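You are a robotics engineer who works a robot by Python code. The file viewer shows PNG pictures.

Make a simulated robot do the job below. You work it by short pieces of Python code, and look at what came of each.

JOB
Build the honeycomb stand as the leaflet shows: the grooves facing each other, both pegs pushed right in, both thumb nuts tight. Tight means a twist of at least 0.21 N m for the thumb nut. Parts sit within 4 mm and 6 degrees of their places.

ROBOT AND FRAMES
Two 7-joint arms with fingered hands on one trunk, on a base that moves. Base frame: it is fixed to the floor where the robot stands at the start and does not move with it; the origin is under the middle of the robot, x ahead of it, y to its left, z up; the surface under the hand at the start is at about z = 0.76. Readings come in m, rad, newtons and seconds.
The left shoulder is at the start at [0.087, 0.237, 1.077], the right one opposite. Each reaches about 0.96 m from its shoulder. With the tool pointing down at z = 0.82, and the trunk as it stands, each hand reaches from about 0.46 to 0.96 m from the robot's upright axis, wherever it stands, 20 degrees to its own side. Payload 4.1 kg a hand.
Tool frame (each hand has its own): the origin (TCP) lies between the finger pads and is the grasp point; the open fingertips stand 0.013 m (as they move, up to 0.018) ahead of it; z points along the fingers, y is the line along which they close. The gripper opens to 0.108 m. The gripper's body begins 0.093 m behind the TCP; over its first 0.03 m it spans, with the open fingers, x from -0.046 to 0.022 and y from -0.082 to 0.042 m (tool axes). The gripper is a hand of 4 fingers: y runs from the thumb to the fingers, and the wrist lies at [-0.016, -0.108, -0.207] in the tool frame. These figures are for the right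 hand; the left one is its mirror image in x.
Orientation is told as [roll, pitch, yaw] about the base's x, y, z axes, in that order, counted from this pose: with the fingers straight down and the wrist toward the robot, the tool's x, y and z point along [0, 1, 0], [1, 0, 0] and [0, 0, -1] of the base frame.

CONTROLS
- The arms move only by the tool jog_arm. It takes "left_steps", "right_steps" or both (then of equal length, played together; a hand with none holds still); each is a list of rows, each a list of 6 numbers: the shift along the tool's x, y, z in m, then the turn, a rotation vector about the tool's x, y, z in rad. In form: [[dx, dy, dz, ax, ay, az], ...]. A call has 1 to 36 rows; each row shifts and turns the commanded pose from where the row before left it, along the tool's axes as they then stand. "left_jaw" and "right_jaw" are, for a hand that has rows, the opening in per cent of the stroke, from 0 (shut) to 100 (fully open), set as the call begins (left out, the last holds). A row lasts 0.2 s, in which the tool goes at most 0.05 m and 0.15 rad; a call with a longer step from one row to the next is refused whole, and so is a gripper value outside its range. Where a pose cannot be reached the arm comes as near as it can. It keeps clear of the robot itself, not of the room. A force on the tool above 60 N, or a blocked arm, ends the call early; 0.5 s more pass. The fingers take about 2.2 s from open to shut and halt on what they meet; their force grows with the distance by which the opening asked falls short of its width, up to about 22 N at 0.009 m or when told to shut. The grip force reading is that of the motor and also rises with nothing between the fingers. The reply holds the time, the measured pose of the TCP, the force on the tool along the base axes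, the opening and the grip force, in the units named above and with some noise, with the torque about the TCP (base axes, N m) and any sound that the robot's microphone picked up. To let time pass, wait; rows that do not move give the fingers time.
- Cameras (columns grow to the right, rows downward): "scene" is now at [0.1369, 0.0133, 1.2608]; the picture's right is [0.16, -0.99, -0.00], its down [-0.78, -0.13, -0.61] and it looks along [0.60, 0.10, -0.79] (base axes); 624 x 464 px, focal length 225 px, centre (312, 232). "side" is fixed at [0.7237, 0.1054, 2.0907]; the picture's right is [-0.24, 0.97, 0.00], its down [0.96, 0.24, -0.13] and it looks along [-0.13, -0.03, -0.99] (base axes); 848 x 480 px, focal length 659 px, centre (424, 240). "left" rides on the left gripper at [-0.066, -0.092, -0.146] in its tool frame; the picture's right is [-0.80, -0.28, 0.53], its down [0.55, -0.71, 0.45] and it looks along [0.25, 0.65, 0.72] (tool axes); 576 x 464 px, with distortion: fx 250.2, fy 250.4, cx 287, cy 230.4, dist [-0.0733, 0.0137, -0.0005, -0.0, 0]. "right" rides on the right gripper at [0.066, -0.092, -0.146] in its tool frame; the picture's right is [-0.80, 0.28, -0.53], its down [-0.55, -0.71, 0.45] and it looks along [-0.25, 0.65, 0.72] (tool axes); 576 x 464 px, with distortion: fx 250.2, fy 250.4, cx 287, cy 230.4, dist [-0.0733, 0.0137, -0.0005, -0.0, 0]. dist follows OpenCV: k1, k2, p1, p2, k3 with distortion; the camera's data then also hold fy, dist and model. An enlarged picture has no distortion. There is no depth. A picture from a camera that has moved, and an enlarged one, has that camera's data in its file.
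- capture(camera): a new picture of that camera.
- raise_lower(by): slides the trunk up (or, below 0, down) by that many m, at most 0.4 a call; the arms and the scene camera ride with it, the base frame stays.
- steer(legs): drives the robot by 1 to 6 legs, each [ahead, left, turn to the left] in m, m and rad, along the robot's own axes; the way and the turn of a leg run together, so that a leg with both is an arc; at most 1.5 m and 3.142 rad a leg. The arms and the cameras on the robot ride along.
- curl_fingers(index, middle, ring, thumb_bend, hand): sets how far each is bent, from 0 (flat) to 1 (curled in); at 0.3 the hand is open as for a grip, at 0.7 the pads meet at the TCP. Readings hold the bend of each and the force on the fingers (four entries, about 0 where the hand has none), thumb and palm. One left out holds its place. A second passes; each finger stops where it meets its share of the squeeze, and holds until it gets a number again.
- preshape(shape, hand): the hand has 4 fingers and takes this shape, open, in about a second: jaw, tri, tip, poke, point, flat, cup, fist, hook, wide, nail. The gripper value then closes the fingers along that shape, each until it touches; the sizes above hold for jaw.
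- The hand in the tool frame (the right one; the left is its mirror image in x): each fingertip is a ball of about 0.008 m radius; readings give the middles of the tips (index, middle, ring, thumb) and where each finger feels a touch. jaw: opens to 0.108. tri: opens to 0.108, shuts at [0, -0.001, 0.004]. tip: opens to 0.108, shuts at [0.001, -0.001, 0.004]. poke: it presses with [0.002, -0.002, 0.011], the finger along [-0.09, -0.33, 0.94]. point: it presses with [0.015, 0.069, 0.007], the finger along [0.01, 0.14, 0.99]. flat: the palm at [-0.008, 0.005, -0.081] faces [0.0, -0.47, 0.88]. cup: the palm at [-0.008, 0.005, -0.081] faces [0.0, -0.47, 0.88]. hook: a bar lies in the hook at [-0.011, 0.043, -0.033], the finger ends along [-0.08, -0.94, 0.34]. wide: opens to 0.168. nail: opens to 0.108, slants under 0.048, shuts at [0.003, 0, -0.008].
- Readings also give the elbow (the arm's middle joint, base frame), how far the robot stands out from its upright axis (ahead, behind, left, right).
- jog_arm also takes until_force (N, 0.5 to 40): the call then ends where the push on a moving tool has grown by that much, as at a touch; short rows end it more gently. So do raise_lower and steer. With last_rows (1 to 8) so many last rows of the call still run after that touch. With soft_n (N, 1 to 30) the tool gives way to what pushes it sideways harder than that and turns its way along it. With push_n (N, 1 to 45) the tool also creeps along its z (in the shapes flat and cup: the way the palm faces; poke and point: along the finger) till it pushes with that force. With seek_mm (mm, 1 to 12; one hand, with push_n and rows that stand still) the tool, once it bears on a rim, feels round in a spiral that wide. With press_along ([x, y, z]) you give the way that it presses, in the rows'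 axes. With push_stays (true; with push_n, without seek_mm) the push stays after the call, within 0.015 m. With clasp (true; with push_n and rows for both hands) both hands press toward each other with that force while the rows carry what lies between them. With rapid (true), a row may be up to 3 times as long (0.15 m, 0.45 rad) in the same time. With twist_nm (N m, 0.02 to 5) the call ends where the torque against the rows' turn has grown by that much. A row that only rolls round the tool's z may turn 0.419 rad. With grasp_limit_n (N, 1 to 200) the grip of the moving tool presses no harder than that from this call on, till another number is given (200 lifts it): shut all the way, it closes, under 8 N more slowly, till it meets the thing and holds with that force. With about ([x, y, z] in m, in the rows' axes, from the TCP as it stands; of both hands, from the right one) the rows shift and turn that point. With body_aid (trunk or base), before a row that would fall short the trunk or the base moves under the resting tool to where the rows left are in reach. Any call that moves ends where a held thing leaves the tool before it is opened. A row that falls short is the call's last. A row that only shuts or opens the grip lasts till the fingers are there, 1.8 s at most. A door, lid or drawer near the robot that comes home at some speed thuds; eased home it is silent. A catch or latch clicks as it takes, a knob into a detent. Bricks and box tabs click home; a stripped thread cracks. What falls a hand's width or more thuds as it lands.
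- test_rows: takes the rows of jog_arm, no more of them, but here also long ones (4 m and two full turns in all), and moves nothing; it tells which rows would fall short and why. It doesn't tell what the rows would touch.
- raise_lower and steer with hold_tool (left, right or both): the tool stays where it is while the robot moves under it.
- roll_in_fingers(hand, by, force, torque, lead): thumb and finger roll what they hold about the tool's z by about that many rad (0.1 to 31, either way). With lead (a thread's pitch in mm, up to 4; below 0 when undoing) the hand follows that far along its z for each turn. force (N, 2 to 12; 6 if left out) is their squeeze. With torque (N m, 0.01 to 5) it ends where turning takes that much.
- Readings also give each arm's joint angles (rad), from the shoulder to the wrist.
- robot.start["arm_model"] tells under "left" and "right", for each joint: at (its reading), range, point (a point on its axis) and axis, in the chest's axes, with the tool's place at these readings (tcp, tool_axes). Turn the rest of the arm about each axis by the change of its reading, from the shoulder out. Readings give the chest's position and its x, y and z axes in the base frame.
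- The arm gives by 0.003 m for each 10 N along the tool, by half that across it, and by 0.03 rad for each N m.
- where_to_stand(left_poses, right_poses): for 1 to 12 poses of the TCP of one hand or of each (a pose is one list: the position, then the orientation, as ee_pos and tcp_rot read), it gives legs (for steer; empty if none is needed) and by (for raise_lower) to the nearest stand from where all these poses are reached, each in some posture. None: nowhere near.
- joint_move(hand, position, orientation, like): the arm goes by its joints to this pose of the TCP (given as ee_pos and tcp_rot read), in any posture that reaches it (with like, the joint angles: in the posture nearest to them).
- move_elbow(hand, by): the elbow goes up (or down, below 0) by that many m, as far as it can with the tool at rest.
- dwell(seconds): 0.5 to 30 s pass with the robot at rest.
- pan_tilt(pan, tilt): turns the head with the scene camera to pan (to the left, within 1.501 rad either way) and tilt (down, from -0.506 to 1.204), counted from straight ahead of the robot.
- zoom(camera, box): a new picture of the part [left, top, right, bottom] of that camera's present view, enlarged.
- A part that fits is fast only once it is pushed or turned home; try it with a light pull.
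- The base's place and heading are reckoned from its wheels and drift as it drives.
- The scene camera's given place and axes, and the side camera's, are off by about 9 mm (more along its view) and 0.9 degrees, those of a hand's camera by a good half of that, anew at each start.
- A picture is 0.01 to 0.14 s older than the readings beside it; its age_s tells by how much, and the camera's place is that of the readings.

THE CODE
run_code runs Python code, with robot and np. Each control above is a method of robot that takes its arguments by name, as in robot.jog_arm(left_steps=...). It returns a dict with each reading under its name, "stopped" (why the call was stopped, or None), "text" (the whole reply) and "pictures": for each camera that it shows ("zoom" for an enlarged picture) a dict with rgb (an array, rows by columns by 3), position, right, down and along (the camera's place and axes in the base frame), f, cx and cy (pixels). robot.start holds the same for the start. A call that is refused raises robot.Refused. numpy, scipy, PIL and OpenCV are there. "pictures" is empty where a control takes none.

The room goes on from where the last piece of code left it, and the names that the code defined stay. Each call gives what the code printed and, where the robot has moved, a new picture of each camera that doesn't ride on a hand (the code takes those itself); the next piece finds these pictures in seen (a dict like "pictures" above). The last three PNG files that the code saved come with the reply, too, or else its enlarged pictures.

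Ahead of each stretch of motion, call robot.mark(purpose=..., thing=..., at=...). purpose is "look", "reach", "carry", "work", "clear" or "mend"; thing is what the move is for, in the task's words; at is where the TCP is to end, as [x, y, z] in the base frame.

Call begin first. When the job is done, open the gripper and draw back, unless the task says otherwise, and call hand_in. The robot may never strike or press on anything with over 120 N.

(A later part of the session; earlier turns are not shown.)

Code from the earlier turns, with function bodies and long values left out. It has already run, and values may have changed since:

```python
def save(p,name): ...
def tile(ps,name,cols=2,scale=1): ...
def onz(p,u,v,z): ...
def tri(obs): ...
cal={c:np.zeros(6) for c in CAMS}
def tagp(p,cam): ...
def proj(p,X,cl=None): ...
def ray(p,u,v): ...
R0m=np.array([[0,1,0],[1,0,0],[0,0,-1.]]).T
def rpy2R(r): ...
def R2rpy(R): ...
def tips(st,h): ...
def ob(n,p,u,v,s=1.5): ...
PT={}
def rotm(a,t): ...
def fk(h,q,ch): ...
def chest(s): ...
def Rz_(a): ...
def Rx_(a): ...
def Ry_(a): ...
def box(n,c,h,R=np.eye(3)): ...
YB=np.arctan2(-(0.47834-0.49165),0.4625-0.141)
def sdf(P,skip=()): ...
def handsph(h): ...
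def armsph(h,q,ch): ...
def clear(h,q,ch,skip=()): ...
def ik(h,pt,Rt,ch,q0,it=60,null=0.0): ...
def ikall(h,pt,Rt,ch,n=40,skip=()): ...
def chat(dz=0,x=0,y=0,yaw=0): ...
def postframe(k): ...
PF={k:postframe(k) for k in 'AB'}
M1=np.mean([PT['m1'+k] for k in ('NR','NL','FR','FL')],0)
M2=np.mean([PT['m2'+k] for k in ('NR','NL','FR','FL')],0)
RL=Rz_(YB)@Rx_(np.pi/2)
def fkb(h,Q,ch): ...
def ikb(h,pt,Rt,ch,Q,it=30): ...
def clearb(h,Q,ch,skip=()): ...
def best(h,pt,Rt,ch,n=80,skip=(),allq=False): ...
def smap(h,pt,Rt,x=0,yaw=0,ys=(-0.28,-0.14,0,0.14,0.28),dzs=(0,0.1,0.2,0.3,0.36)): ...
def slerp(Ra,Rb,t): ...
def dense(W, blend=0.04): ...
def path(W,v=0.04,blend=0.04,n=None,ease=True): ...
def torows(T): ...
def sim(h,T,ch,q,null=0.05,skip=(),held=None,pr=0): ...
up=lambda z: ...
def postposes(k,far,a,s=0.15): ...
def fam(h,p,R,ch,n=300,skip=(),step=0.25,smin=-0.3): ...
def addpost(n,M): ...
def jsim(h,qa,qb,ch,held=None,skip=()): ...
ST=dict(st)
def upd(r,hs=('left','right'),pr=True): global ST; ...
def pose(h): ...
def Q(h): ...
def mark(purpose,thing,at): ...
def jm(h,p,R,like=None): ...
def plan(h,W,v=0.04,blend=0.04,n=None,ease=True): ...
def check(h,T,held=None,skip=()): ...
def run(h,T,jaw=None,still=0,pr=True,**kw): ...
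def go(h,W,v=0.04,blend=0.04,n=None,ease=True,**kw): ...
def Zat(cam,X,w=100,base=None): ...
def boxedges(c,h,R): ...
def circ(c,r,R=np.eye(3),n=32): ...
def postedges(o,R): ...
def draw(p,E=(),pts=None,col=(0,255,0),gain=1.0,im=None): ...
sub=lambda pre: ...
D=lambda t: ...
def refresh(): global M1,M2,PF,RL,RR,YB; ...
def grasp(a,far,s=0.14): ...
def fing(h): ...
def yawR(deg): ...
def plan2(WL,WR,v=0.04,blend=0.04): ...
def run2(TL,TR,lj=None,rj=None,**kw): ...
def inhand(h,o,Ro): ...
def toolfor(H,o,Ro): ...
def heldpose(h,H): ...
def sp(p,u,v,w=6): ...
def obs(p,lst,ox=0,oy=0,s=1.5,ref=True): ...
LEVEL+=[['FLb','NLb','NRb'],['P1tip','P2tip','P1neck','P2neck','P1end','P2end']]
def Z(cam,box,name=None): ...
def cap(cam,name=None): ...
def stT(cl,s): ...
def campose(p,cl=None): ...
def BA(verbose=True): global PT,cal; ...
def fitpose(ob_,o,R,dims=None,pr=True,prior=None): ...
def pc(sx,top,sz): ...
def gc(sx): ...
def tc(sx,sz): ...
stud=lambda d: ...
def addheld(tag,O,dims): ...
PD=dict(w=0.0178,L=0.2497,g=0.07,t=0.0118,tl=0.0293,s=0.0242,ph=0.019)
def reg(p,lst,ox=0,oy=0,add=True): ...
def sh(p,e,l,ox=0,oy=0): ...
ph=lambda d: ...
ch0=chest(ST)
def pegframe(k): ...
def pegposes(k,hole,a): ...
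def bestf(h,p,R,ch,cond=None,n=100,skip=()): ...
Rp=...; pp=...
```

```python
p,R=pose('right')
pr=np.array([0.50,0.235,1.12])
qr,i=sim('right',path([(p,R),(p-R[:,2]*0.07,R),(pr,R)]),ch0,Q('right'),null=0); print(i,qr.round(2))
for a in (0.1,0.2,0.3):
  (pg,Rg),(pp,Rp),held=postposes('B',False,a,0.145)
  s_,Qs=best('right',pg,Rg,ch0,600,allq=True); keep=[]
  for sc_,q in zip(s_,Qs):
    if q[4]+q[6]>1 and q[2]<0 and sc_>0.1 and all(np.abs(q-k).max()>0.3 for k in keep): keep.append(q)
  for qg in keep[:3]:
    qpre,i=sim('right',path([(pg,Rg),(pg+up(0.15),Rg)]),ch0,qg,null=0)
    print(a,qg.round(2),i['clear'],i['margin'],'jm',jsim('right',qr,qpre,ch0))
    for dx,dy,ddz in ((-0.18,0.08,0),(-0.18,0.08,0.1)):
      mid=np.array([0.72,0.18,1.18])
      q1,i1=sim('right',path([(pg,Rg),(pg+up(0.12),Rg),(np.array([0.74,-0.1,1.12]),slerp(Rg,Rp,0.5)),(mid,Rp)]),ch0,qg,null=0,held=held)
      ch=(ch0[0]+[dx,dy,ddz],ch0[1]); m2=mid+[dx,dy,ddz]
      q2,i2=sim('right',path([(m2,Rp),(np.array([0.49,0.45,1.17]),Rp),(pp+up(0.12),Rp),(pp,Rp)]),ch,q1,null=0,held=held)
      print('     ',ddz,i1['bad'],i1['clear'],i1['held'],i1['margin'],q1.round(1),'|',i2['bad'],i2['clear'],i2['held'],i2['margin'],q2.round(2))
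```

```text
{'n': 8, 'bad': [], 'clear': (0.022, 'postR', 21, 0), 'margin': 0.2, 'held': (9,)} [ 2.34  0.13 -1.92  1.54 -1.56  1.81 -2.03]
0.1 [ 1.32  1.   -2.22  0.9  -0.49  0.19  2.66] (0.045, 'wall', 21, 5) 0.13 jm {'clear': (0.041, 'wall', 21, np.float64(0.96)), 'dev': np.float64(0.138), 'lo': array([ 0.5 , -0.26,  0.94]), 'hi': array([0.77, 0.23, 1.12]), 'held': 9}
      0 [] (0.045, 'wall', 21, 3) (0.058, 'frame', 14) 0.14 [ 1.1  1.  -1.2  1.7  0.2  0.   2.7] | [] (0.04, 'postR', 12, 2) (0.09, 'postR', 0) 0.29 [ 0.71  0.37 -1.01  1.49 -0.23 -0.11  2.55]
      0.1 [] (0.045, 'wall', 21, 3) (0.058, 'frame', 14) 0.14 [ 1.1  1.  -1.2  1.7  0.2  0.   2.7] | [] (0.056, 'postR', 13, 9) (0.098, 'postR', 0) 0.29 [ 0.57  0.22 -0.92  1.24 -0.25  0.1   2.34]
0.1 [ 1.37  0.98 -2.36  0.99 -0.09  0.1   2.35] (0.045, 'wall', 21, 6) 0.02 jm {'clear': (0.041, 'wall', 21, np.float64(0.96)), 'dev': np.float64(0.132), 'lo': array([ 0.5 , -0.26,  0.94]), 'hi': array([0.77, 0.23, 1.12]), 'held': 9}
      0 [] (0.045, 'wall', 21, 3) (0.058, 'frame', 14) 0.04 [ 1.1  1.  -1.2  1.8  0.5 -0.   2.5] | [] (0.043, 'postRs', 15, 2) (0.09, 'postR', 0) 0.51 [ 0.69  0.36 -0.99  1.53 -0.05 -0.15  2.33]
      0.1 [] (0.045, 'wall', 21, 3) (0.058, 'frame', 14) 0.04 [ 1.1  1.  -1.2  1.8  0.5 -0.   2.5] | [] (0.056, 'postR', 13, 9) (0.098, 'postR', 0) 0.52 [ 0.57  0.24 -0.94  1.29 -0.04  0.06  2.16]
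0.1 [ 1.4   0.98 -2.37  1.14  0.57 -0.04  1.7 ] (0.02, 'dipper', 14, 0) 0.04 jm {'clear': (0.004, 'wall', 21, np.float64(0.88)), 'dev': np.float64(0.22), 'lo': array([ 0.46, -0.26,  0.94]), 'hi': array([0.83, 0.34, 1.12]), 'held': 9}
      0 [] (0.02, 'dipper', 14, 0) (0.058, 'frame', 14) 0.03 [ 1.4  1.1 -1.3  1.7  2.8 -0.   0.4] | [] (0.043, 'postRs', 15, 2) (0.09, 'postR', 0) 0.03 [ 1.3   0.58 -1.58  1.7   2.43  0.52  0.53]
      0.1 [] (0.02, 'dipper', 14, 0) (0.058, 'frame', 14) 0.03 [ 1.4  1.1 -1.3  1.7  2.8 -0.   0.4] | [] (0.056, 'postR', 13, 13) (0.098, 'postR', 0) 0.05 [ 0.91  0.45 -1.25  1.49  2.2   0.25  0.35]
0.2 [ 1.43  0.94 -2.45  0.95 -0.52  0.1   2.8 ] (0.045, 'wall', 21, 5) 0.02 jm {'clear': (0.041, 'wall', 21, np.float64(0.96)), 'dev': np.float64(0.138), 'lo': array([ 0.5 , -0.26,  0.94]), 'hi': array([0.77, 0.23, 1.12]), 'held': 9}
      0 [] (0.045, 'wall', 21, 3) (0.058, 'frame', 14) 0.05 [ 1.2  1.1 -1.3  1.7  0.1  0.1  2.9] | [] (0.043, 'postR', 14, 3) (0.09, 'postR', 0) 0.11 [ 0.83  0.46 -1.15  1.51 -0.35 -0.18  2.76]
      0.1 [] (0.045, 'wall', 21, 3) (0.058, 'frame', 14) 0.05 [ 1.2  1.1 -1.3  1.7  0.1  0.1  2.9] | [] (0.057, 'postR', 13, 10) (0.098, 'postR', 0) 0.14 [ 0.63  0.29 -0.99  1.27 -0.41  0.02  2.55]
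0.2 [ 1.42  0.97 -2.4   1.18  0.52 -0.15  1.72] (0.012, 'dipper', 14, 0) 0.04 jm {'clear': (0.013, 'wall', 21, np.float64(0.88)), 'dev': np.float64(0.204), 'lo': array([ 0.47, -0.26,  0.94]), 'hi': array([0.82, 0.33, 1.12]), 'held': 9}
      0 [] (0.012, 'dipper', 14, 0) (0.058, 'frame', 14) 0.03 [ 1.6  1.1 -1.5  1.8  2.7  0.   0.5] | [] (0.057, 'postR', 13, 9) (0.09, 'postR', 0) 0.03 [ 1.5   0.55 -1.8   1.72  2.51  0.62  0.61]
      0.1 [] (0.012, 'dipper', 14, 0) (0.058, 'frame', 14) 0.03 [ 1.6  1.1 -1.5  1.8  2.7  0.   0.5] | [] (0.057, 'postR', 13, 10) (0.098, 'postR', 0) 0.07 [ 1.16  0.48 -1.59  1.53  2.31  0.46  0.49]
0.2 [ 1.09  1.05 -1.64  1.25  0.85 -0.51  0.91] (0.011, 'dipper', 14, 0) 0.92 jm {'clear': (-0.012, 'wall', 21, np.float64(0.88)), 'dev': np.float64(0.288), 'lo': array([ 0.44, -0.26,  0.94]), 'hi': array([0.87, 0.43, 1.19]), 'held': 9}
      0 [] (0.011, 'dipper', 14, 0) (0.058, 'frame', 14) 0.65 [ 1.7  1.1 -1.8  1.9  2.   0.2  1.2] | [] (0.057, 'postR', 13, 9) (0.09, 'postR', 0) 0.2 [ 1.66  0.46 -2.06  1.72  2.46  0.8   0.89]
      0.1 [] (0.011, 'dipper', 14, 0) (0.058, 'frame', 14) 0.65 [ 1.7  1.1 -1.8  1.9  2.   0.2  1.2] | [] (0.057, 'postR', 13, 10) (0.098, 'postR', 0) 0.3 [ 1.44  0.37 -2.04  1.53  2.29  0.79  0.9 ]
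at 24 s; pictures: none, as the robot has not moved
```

```python
def handsph(h):
    s=1 if h=='right' else -1
    L=[([0.066,-0.092,-0.146],0.028),([0.035,-0.085,-0.16],0.02),([-0.016,-0.075,-0.163],0.045),([-0.014,-0.045,-0.125],0.042),([-0.014,-0.015,-0.10],0.042),([-0.012,0.015,-0.08],0.035),([0.0,-0.04,-0.07],0.022)]
    if FING: L+=[([0.01,0.05,-0.035],0.015),([-0.035,0.05,-0.035],0.015),([0.01,0.045,0.0],0.012),([-0.028,0.045,0.0],0.012),([-0.005,-0.045,0.0],0.012)]
    return np.array([[s*p[0],p[1],p[2]] for p,r in L]),np.array([r for p,r in L])
FING=True
(pg,Rg),(pp,Rp),held=postposes('B',False,0.1,0.14)
qg,ok=ik('right',pg,Rg,ch0,[1.35,0.99,-2.25,0.97,-0.15,0.12,2.38])
ppre=pg+[-0.03,0.0,0.19]
qpre,i=sim('right',path([(pg,Rg),(pg+up(0.08),Rg),(ppre,Rg)]),ch0,qg,null=0,skip=('table',)); print(qg.round(2),i,qpre.round(2))
pr=np.array([0.50,0.245,1.14])
T=plan('right',[(p-R[:,2]*0.085,R),(pr,R)],v=0.035)
qr,i=sim('right',T,ch0,Q('right'),null=0); print(i,jsim('right',qr,qpre,ch0))
mark('clear','post',pr)
run('right',None,jaw=62,still=1)
run('right',T)
j=jsim('right',Q('right'),qpre,chest(ST)); print(j)
if j['clear'][0]>0.035:
    mark('reach','post',pg)
    jm('right',ppre,Rg,qpre)
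FING=False
r6=cap('right'); E=postedges(*PF['B'])
z1=Zat('right',PT['B_sN'],170,r6); z2=Zat('side',pg,200)
tile([draw(r6,E,gain=1.3),draw(z1,E,gain=1.3),draw(z2,E)],'a.png',cols=2)
```

```text
[ 1.35  0.99 -2.33  0.96 -0.16  0.13  2.4 ] {'n': 8, 'bad': [], 'clear': (0.03, 'wall', 24, 2), 'margin': 0.03, 'held': (9,)} [ 1.84  1.2  -2.54  1.23 -0.63  0.31  2.86]
{'n': 10, 'bad': [], 'clear': (0.011, 'postR', 27, 1), 'margin': 0.18, 'held': (9,)} {'clear': (0.046, 'wall', 24, np.float64(0.92)), 'dev': np.float64(0.134), 'lo': array([ 0.5 , -0.26,  0.98]), 'hi': array([0.74, 0.24, 1.14]), 'held': 9}
t 26.2 stopped: None
  right [0.4928, 0.1513, 0.9562] [-1.126, 0.025, 0.054] F [-0.3, -0.6, -0.1] T [0.02, 0.02, 0.0] w 0.067 0.0 q [ 2.08  0.05 -2.12  1.72 -1.7   1.7  -1.66] elb [0.4135, 0.1601, 1.3472]
  | right joints allow a turn about the tool's z of: [0.698, -1.047]
t 28.5 stopped: None
  right [0.4995, 0.2439, 1.1406] [-1.124, 0.025, 0.054] F [0.3, -0.1, -0.4] T [0.01, 0.0, -0.02] w 0.067 0.0 q [ 2.31  0.16 -1.82  1.53 -1.61  1.91 -2.07] elb [0.3683, 0.1439, 1.4422]
  | right joints allow a turn about the tool's z of: [0.0, -0.873]
{'clear': (0.048, 'wall', 24, np.float64(0.92)), 'dev': np.float64(0.13), 'lo': array([ 0.49, -0.26,  0.98]), 'hi': array([0.74, 0.24, 1.14]), 'held': 9}
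t 34.3 stopped: None
  right [0.7373, -0.2623, 0.9788] [-0.096, 0.0, 0.046] F [0.0, -0.1, -0.4] T [-0.01, 0.0, 0.02] w 0.0671 0.0 q [ 1.88  1.2  -2.58  1.26 -0.6   0.28  2.85] elb [0.3365, -0.273, 1.3599]
at 34 s; pictures: scene, side, a.png
```

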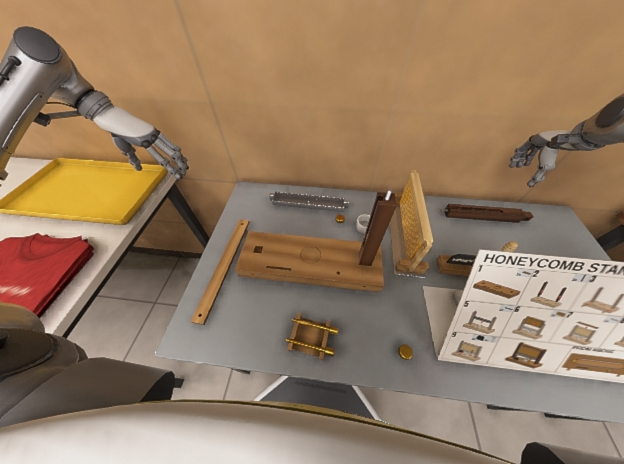

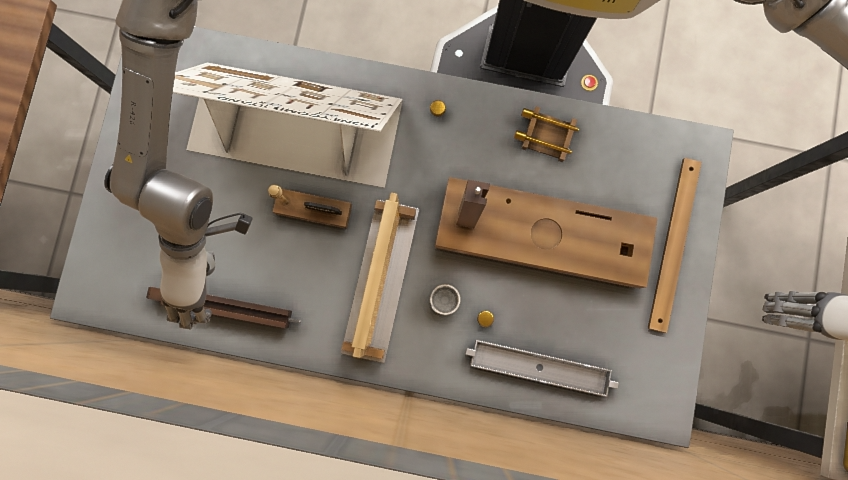

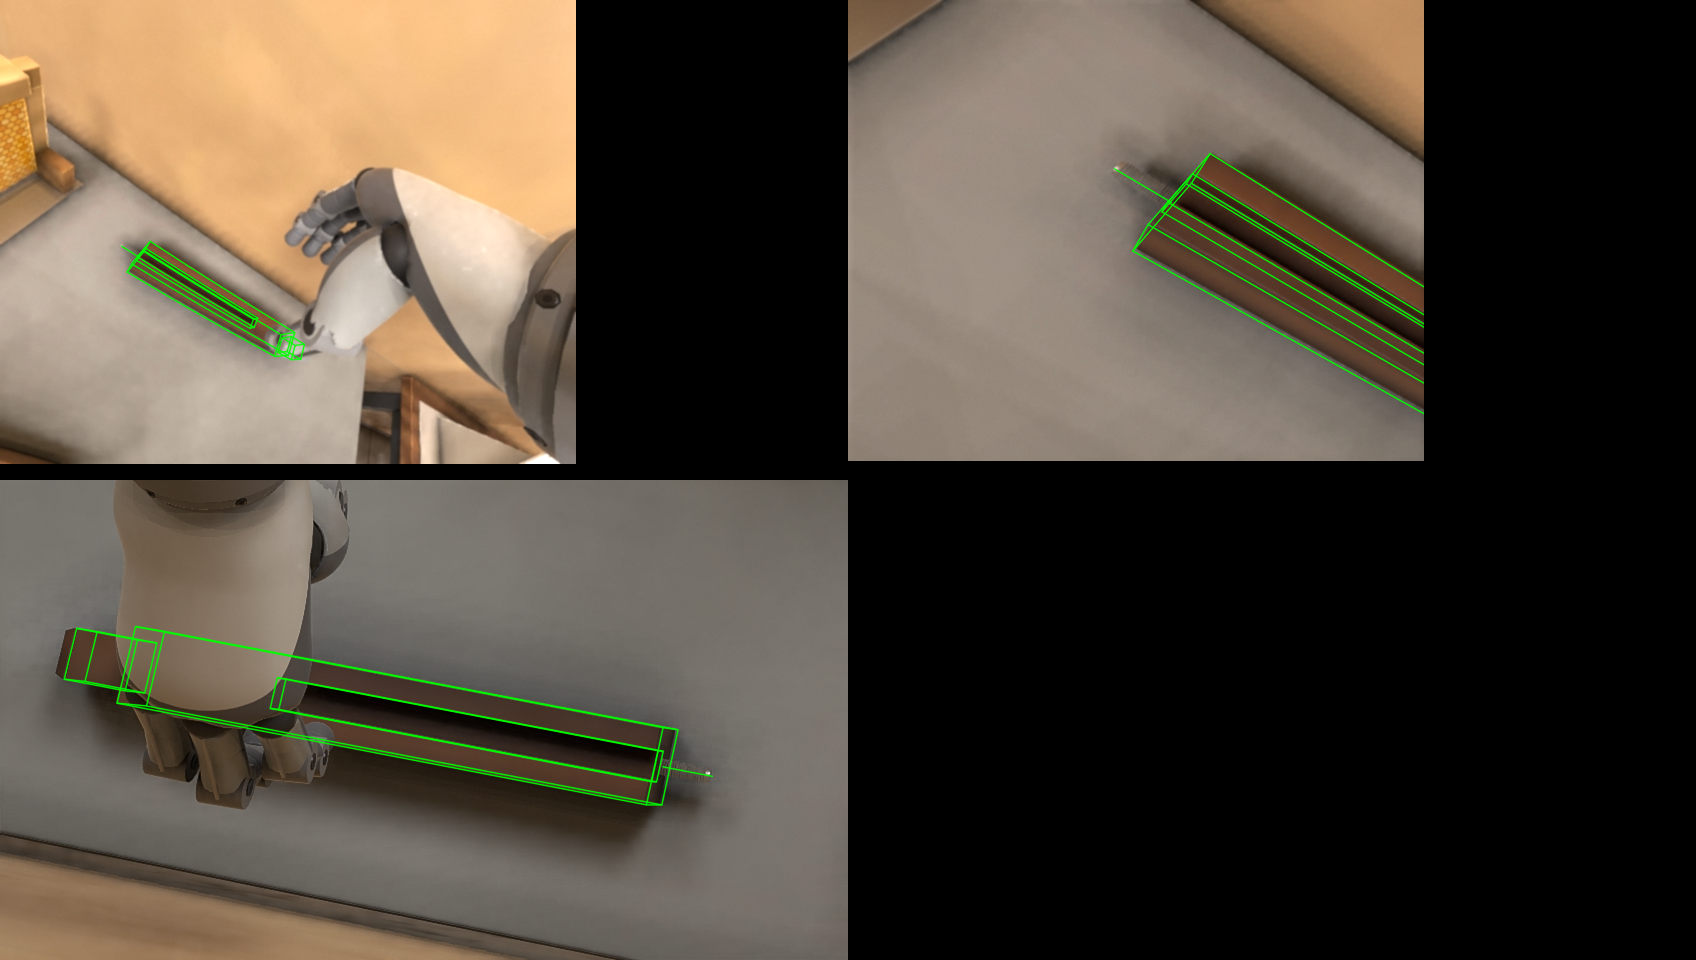

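```python
pg=pg-up(0.0045)
T=plan('right',[(pg+up(0.07),Rg),(pg,Rg)],v=0.03); check('right',T,skip=('table',))
mid=np.array([0.72,0.18,1.18])
T2=path([(pg,Rg),(pg+up(0.12),Rg),(np.array([0.74,-0.1,1.12]),slerp(Rg,Rp,0.5)),(mid,Rp)])
print(len(T),len(T2),robot.test_rows(right_steps=torows(T)+torows(T2))['text'])
mark('reach','post',pg)
run('right',T)
run('right',None,jaw=0,still=1); fing('right')
z1=Z('right',[0,100,400,422]); tile([draw(z1,E,gain=1.3)],'a.png',cols=1)
```

```text
sim {'n': 10, 'bad': [], 'clear': (0.045, 'wall', 21, 8), 'margin': 0.02, 'held': (9,)} [ 1.3   0.99 -2.21  0.89 -0.47  0.19  2.63]
test: every row is in reach
10 20 every row is in reach
right fingertips at the last pose, as now bent (base frame): [[0.761, 0.188, 1.187], [0.762, 0.185, 1.168], [0.762, 0.179, 1.151], [0.679, 0.182, 1.174]]
t 36.5 stopped: None
  right [0.766, -0.2631, 0.7835] [-0.103, 0.001, 0.044] F [0.2, 0.6, -1.0] T [0.0, 0.01, -0.03] w 0.0671 0.1 q [ 1.33  1.   -2.26  0.93 -0.43  0.16  2.61] elb [0.3832, -0.2586, 1.1923]
  | right joints allow a turn about the tool's z of: [0.175, -0.698]
t 38.7 stopped: None
  right [0.766, -0.263, 0.783] [-0.103, 0.001, 0.044] F [0.6, 0.7, -0.4] T [-0.02, 0.0, 0.0] w 0.0297 21.6 q [ 1.33  1.   -2.26  0.93 -0.43  0.16  2.61] elb [0.3858, -0.2579, 1.1913]
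  | right joints allow a turn about the tool's z of: [0.175, -0.698]
[[0.008, 0.0215, 0.0028], [-0.0108, 0.0233, 0.0028], [-0.0271, 0.0218, 0.0007], [-0.0022, -0.0254, 0.0032]] [11.2, 5.6, 3.1, 0.1, 20.3, 0.1] [0.05, -0.03, 0.14]
at 39 s; pictures: scene, side, a.png
```

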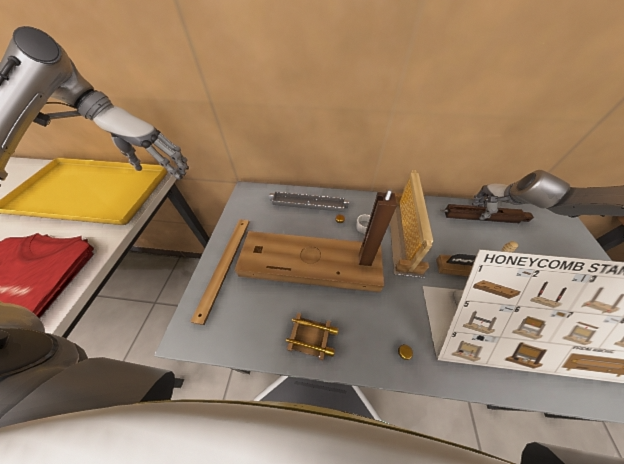

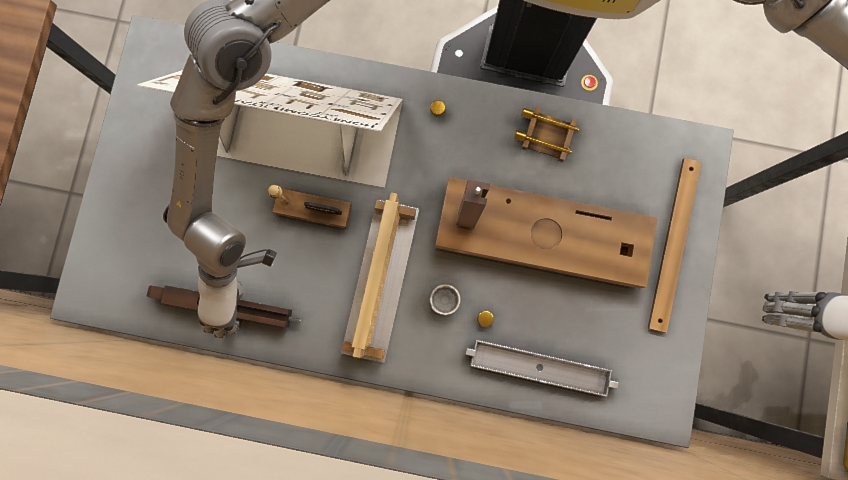

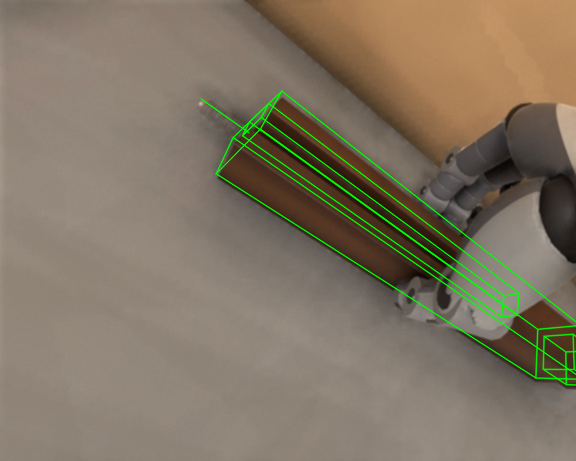

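```python
p,R=pose('right'); HB=inhand('right',*PF['B']); pp,Rp=toolfor(HB,M2,RL)
mid=np.array([0.72,0.19,1.22])
WR=[(p+up(0.13),R),(np.array([0.74,-0.1,1.14]),slerp(R,Rp,0.5)),(mid,Rp)]
WL=[(np.array([0.67,0.64,1.03]),yawR(-90))]
TL,TR=plan2(WL,WR,v=0.036)
q1,i1=sim('right',TR,chest(ST),Q('right'),null=0,held=held); print(i1,q1.round(2)); check('left',TL)
for dx,dy in ((-0.18,0.08),(-0.16,0.1)):
    d=np.array([dx,dy,0]); ch=(chest(ST)[0]+d,chest(ST)[1])
    print([round(clear('right',q1,(chest(ST)[0]+d*t,ch[1]))[0],3) for t in np.linspace(0,1,6)])
    q2,i2=sim('right',path([(mid+d,Rp),(np.array([0.485,0.455,1.19]),Rp),(pp+up(0.12),Rp),(pp,Rp)]),ch,q1,null=0,held=held,pr=3); print(i2)
print(robot.test_rows(left_steps=torows(TL),right_steps=torows(TR))['text'][:200])
```

```text
{'n': 23, 'bad': [], 'clear': (0.046, 'wall', 21, 0), 'margin': 0.14, 'held': (0.078, 'wall', 0)} [ 1.23  1.03 -1.22  1.73  0.28  0.01  2.75]
sim {'n': 23, 'bad': [], 'clear': (0.064, 'wall', 13, 22), 'margin': 0.18, 'held': (9,)} [ 0.99  0.99 -0.35  1.2   1.77 -1.83 -1.16]
test: every row is in reach
[np.float64(0.073), np.float64(0.107), np.float64(0.087), np.float64(0.071), np.float64(0.064), np.float64(0.069)]
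0 [0.54 0.27 1.22] [ 1.23  1.03 -1.22  1.73  0.28  0.01  2.75] [ 0.2  -0.18  1.19] 0.069 ('postR', 14)
3 [0.52 0.34 1.21] [ 1.21  0.89 -1.17  1.79  0.21 -0.17  2.75] [ 0.23 -0.14  1.16] 0.057 ('postRs', 12)
6 [0.49 0.45 1.18] [ 1.17  0.65 -1.15  1.79  0.09 -0.39  2.75] [ 0.26 -0.07  1.12] 0.088 ('postR', 11)
9 [0.48 0.46 1.07] [ 0.93  0.51 -1.11  1.69 -0.11 -0.31  2.68] [ 0.22 -0.05  1.02] 0.061 ('postR', 13)
12 [0.48 0.46 0.96] [ 0.73  0.37 -1.03  1.5  -0.26 -0.13  2.58] [ 0.17 -0.02  0.94] 0.061 ('postR', 13)
13 [0.48 0.46 0.95] [ 0.71  0.36 -1.02  1.47 -0.27 -0.11  2.57] [ 0.17 -0.01  0.93] 0.056 ('cradle', 14)
{'n': 14, 'bad': [], 'clear': (0.056, 'cradle', 14, 13), 'margin': 0.25, 'held': (0.099, 'postR', 0)}
[np.float64(0.073), np.float64(0.104), np.float64(0.082), np.float64(0.061), np.float64(0.047), np.float64(0.046)]
0 [0.56 0.29 1.22] [ 1.23  1.03 -1.22  1.73  0.28  0.01  2.75] [ 0.22 -0.16  1.19] 0.046 ('postRs', 14)
3 [0.53 0.36 1.21] [ 1.19  0.91 -1.16  1.83  0.21 -0.19  2.75] [ 0.24 -0.13  1.16] 0.048 ('postRs', 12)
6 [0.49 0.45 1.17] [ 1.13  0.69 -1.14  1.88  0.07 -0.42  2.76] [ 0.26 -0.07  1.11] 0.085 ('postR', 11)
9 [0.48 0.46 1.07] [ 0.89  0.56 -1.1   1.78 -0.14 -0.33  2.69] [ 0.23 -0.05  1.01] 0.06 ('postR', 13)
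12 [0.48 0.46 0.96] [ 0.69  0.43 -1.03  1.59 -0.28 -0.16  2.6 ] [ 0.18 -0.02  0.94] 0.061 ('postR', 13)
13 [0.48 0.46 0.95] [ 0.67  0.42 -1.02  1.57 -0.3  -0.13  2.59] [ 0.17 -0.02  0.93] 0.055 ('cradle', 14)
{'n': 14, 'bad': [], 'clear': (0.041, 'postRs', 14, 2), 'margin': 0.24, 'held': (0.124, 'postR', 0)}
every row is in reach
left fingertips at the last pose, as now bent (base frame): [[0.66, 0.579, 1.024], [0.679, 0.578, 1.024], [0.697, 0.578, 1.028], [0.676, 0.701, 1.026]]
right fingertips at the la
at 39 s; pictures: scene, side
```

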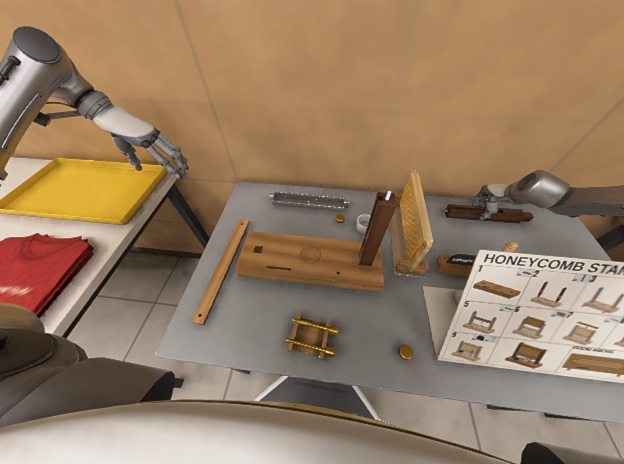

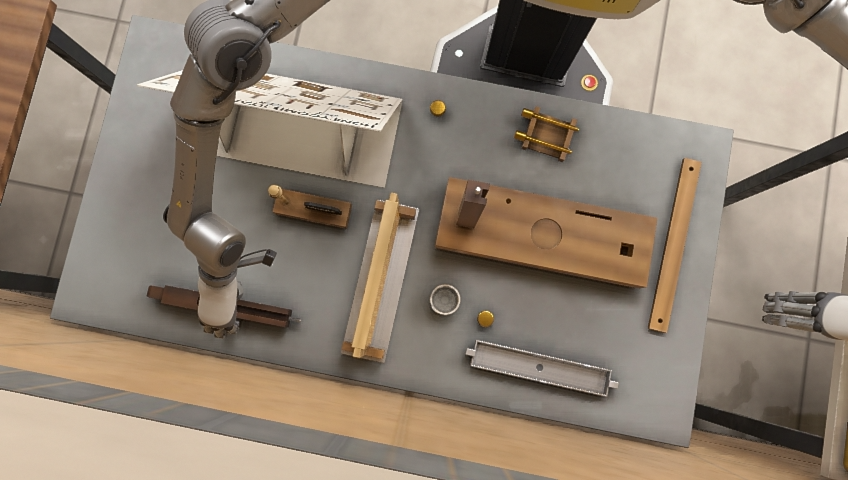

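```python
mark('carry','post',pp)
run2(TL,TR); fing('right')
cl=[round(clear('right',Q('right'),(chest(ST)[0]+np.array([-0.18,0.08,0])*t,chest(ST)[1]))[0],3) for t in np.linspace(0,1,6)]; print(cl)
if ST['stopped'] is None and min(cl)>0.04 and ST['right_gripper_width']>0.02:
    upd(robot.steer(legs=[[-0.18,0.08,0]])); STAND=2; print(ST['robot x, y, heading'])
    cal['st1']=np.zeros(3)
    s7=cap('scene'); l7=cap('left'); r7=cap('right')
    o_,R_=heldpose('right',HB); E=postedges(o_,R_)
    base_pts={k:v for k,v in PT.items() if k in LEVEL[0]+['ph1','ph2','NLb','FLb','NRb']}
    za=Zat('scene',PT['dh'],100,s7); zb=Zat('scene',M2,100,s7); zc=Zat('left',M2,130,l7); zd=Zat('left',M1,100,l7)
    tile([draw(z,(),base_pts) for z in (za,zb,zc,zd)],'a.png')
    h1=Zat('scene',o_,70,s7); h2=Zat('scene',o_+up(0.25),80,s7); h3=Zat('side',o_+up(0.2),130); h5=Zat('left',o_,96,l7); h4=Zat('right',o_+up(0.22),200,r7)
    tile([draw(z,gain=1.4) for z in (h1,h2,h4,h5)],'b.png'); save(draw(h3,gain=1.3),'c.png')
```

```text
t 44.4 stopped: None
  left [0.6708, 0.6404, 1.0282] [-0.001, 0.001, -1.571] F [-0.2, 0.5, -0.1] T [0.0, -0.03, 0.02] w 0.1077 0.1 q [ 0.98  1.02 -0.39  1.24  1.81 -1.8  -1.15] elb [0.3489, 0.7343, 1.1491]
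  right [0.7213, 0.1906, 1.2191] [1.464, -0.001, 0.039] F [0.1, -0.6, -1.5] T [-0.01, 0.01, -0.03] w 0.028 21.6 q [ 1.23  1.04 -1.21  1.78  0.41 -0.02  2.61] elb [0.3775, -0.2644, 1.1982]
  | left joints allow a turn about the tool's z of: [1.745, -4.014] | right joints allow a turn about the tool's z of: [0.524, -2.269]
[[0.0089, 0.0211, 0.0044], [-0.0108, 0.0233, 0.0028], [-0.0271, 0.0218, 0.0007], [-0.0022, -0.0254, 0.0032]] [11.8, 5.8, 3.0, 0.0, 20.6, 0.0] [0.05, -0.03, 0.14]
[np.float64(0.075), np.float64(0.102), np.float64(0.083), np.float64(0.069), np.float64(0.066), np.float64(0.076)]
t 46.5 stopped: None
  left [0.4892, 0.7203, 1.0279] [-0.001, 0.001, -1.572] F [0.3, -0.3, 0.7] T [-0.01, 0.01, 0.0] w 0.1077 0.1 q [ 0.98  1.02 -0.39  1.24  1.81 -1.79 -1.15] elb [0.1677, 0.8153, 1.1475]
  right [0.541, 0.2715, 1.2194] [1.463, 0.001, 0.038] F [0.9, -0.3, -1.9] T [-0.01, -0.02, -0.01] w 0.028 22.1 q [ 1.23  1.04 -1.21  1.77  0.41 -0.02  2.61] elb [0.197, -0.1827, 1.1967]
[-0.1814, 0.3058, 0.003]
at 47 s; pictures: scene, side, a.png, b.png, c.png
```

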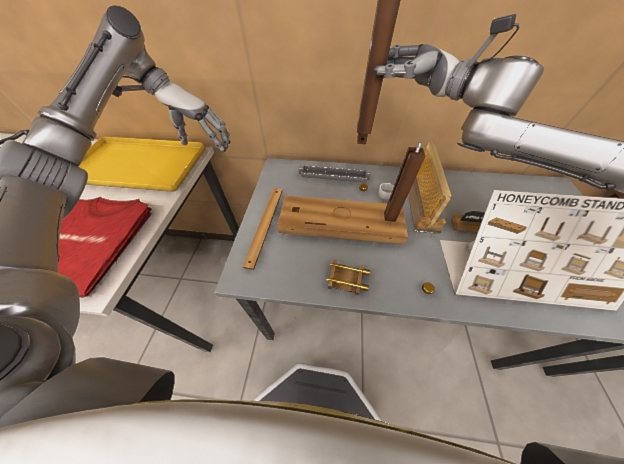

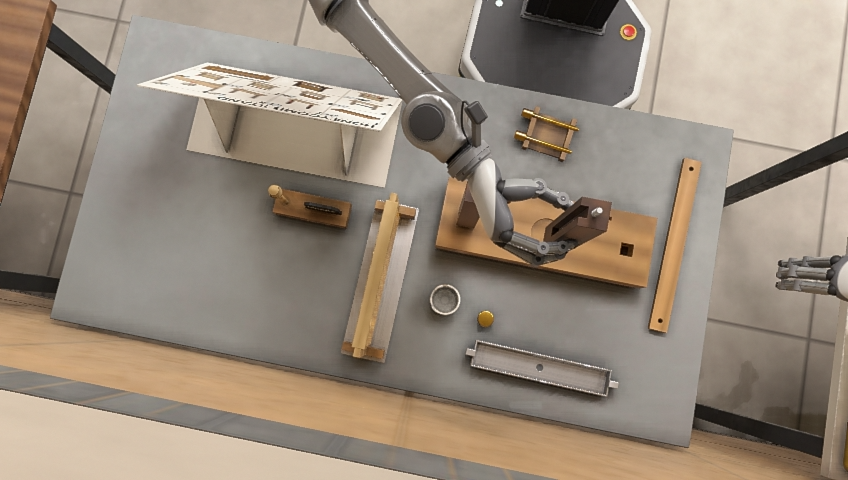

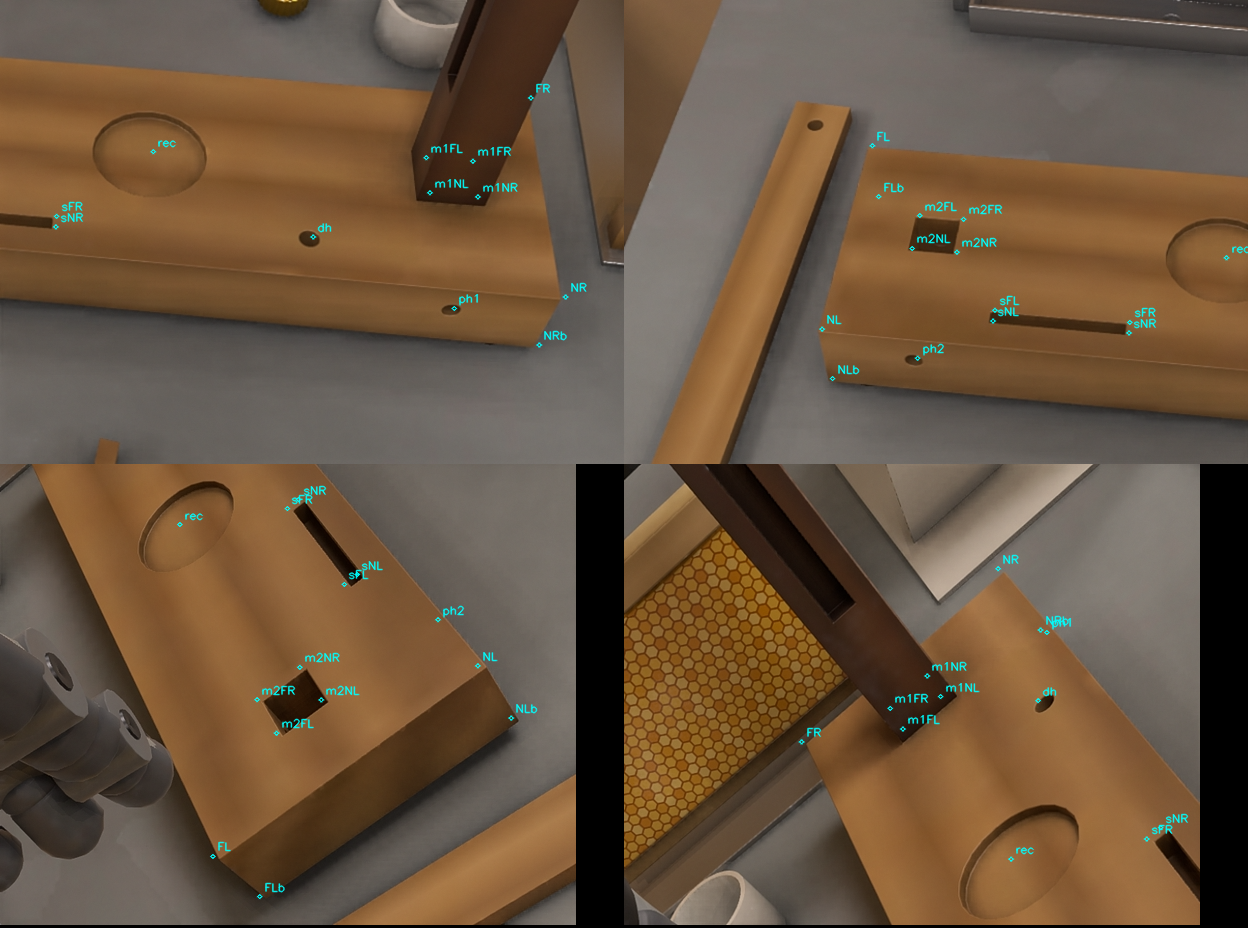

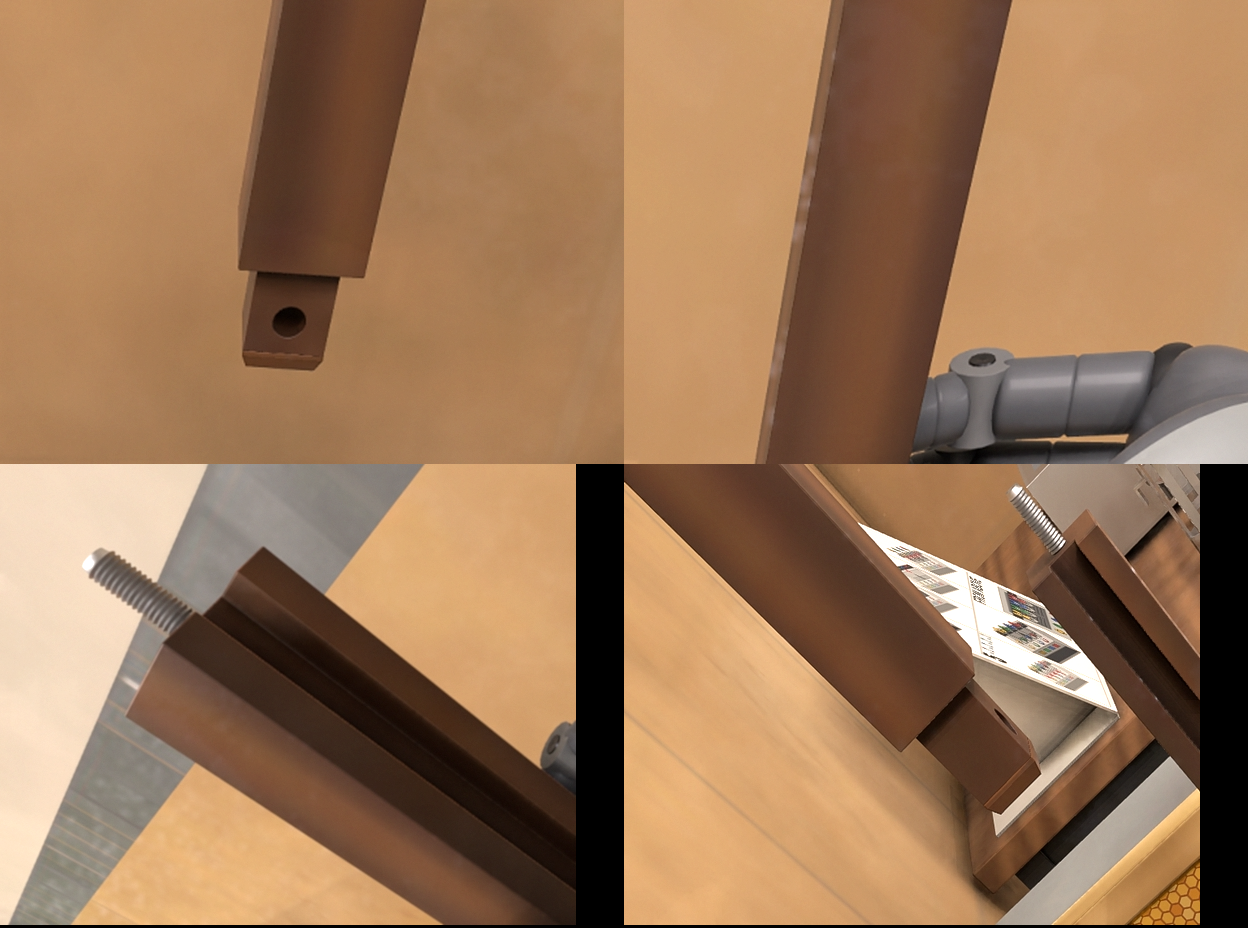

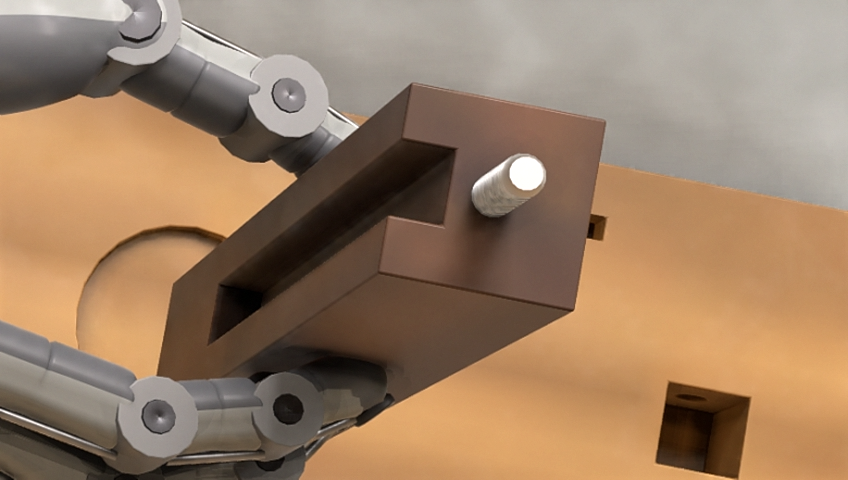

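```python
obs(za,[('NR',560,299),('NRb',534,347),('sNR',52,229)]); obs(za,[('dh',309.5,239),('ph1',450.5,310),('rec',149.5,154)],ref=False)
obs(zb,[('FL',869,147),('NL',819,331),('NLb',829,381),('m2FL',916,217),('m2FR',960,221),('m2NR',953,254),('m2NL',908,250),('barFL',796,101),('barFR',850,107),('sNL',989,323),('sFR',1127,325)],624); obs(zb,[('barh1',815.5,125.5),('ph2',913.5,360)],624,ref=False)
obs(zc,[('FL',219,858),('FLb',266,897),('NL',485,667),('NLb',518,720),('m2FR',263,701),('m2FL',283,735),('m2NL',328,701),('m2NR',307,669),('sFR',293,510),('sFL',351,586)],0,464); obs(zc,[('rec',186,526.5)],0,464,ref=False)
obs(zd,[('NR',1003,572),('FR',807,744),('sFR',1154,842)],624,464); obs(zd,[('dh',1044.5,703),('rec',1018.5,862)],624,464,ref=False)
BA(); refresh()
phn=lambda d:[-d['t'],-d['ph'],0]
O=sh(h1,[0,0],[(pc(-1,0,-1),240,269),(pc(-1,0,1),364,278),(pc(1,0,-1),238,206),(phn,289,322),(tc(-1,-1),243,350),(tc(-1,1),323,356)])+\
 sh(h4,[0,0],[(pc(1,1,1),264,547),(pc(-1,1,1),167,640),(pc(-1,1,-1),127,715),(stud,90,558)],0,464)+\
 sh(h5,[0,0],[(pc(-1,0,-1),974,677),(pc(1,0,-1),902,751),(tc(1,-1),985,806),(tc(-1,-1),1034,759)],624,464)+\
 sh(h3,[0,0],[(pc(-1,1,1),412,82),(pc(-1,1,-1),605,121),(pc(1,1,-1),575,310),(pc(1,1,1),379,273),(stud,527,172),(pc(-1,0,1),174,284),(gc(-1),218,284),(gc(1),208,344)])
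o2,R2=fitpose(O,o_,R_,PD); HB=inhand('right',o2,R2)
pt,Rt=toolfor(HB,M2+up(0.034+0.007),RL)
T=plan('right',[(np.array([pt[0]+0.005,pt[1]-0.01,1.2]),Rt),(pt+up(0.08),Rt),(pt,Rt)],v=0.033); check('right',T,held=held)
```

```text
cost 137.4 321 {'side': [0.0035, -0.004, -0.004, 0.0033, 0.0066, 0.0091], 'scene': [-0.0028, -0.0015, 0.003, -0.0079, -0.0058, 0.007], 'left': [0.0015, -0.0018, 0.002, -0.0013, 0.0042, 0.006], 'right': [-0.003, -0.0013, -0.0076, -0.002, 0.0051, 0.0018], 'st0': [-0.0016, 0.0041, -0.0007], 'st1': [-0.0018, 0.0022, 0.0009]}
big [('right2', 'scene', [12.0, -4.4])]
[0.4879 0.1462 0.813 ] [0.4759 0.4659 0.8131] 0.0374786965453096 0.3198778133221916
shift [-0.0047  0.0047  0.0002] rot deg [0.84 0.63 0.65] {'w': np.float64(0.0176), 'L': np.float64(0.2456), 'g': np.float64(0.0674), 't': np.float64(0.0116), 'tl': np.float64(0.0288), 's': np.float64(0.025), 'ph': np.float64(0.018)} res mm [0.6 0.2 1.  0.1 1.2 0.8 0.6 0.9 0.8 0.1 1.1 1.2 0.4 1.6 1.  0.7 0.6 0.3 0.5 0.5 0.1 0.4]
sim {'n': 15, 'bad': [], 'clear': (0.062, 'postR', 13, 11), 'margin': 0.37, 'held': (0.1, 'postR', 0)} [ 0.77  0.4  -1.04  1.59 -0.15 -0.22  2.5 ]
test: every row is in reach
at 47 s; pictures: scene, side
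```

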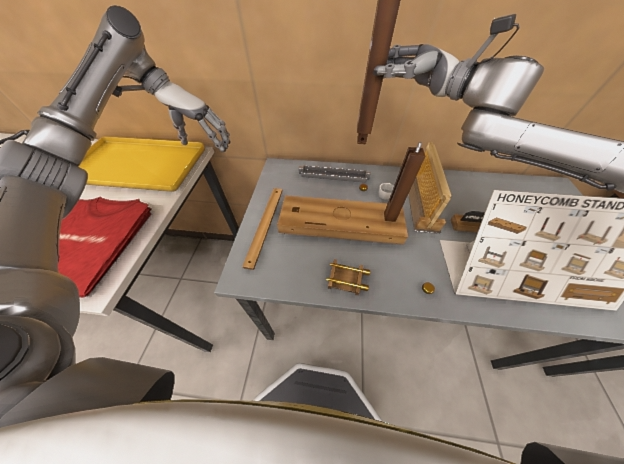

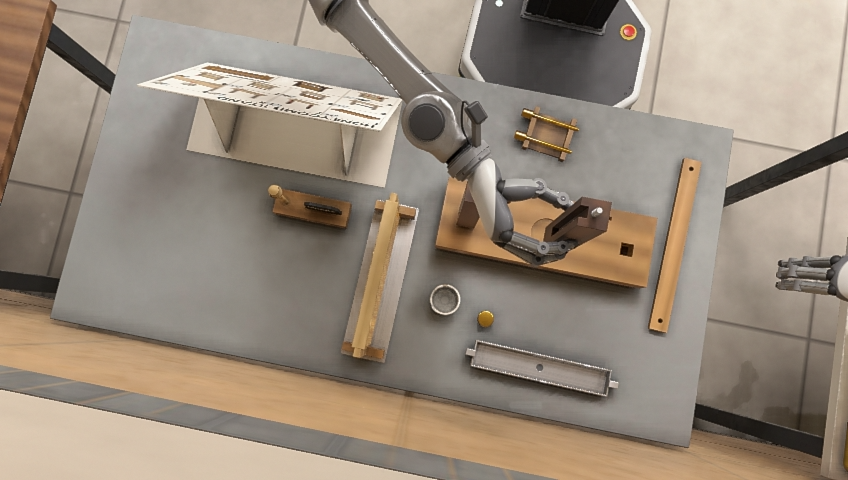

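```python
mark('carry','post',pt-up(0.041))
run('right',T)
o_,R_=heldpose('right',HB)
s5=cap('scene');l5=cap('left')
h1=Zat('scene',M2+up(0.02),52,s5); h5=Zat('left',M2+up(0.03),100,l5); h2=Zat('scene',o_+up(0.25),60,s5); h3=Zat('side',o_+up(0.14),120); h6=Zat('left',o_+up(0.24),130,l5)
tile([draw(z,gain=1.4) for z in (h1,h2,h5,h6)],'a.png'); save(draw(h3,gain=1.3),'b.png')
```

```text
t 50.6 stopped: None
  right [0.4782, 0.4589, 0.9943] [1.457, -0.012, 0.03] F [1.1, 0.1, -2.4] T [-0.01, 0.0, 0.01] w 0.0286 22.1 q [ 0.75  0.4  -1.01  1.62 -0.06 -0.24  2.4 ] elb [0.1806, -0.0244, 0.9486]
  | right joints allow a turn about the tool's z of: [2.967, -1.92]
at 51 s; pictures: scene, side, a.png, b.png
```

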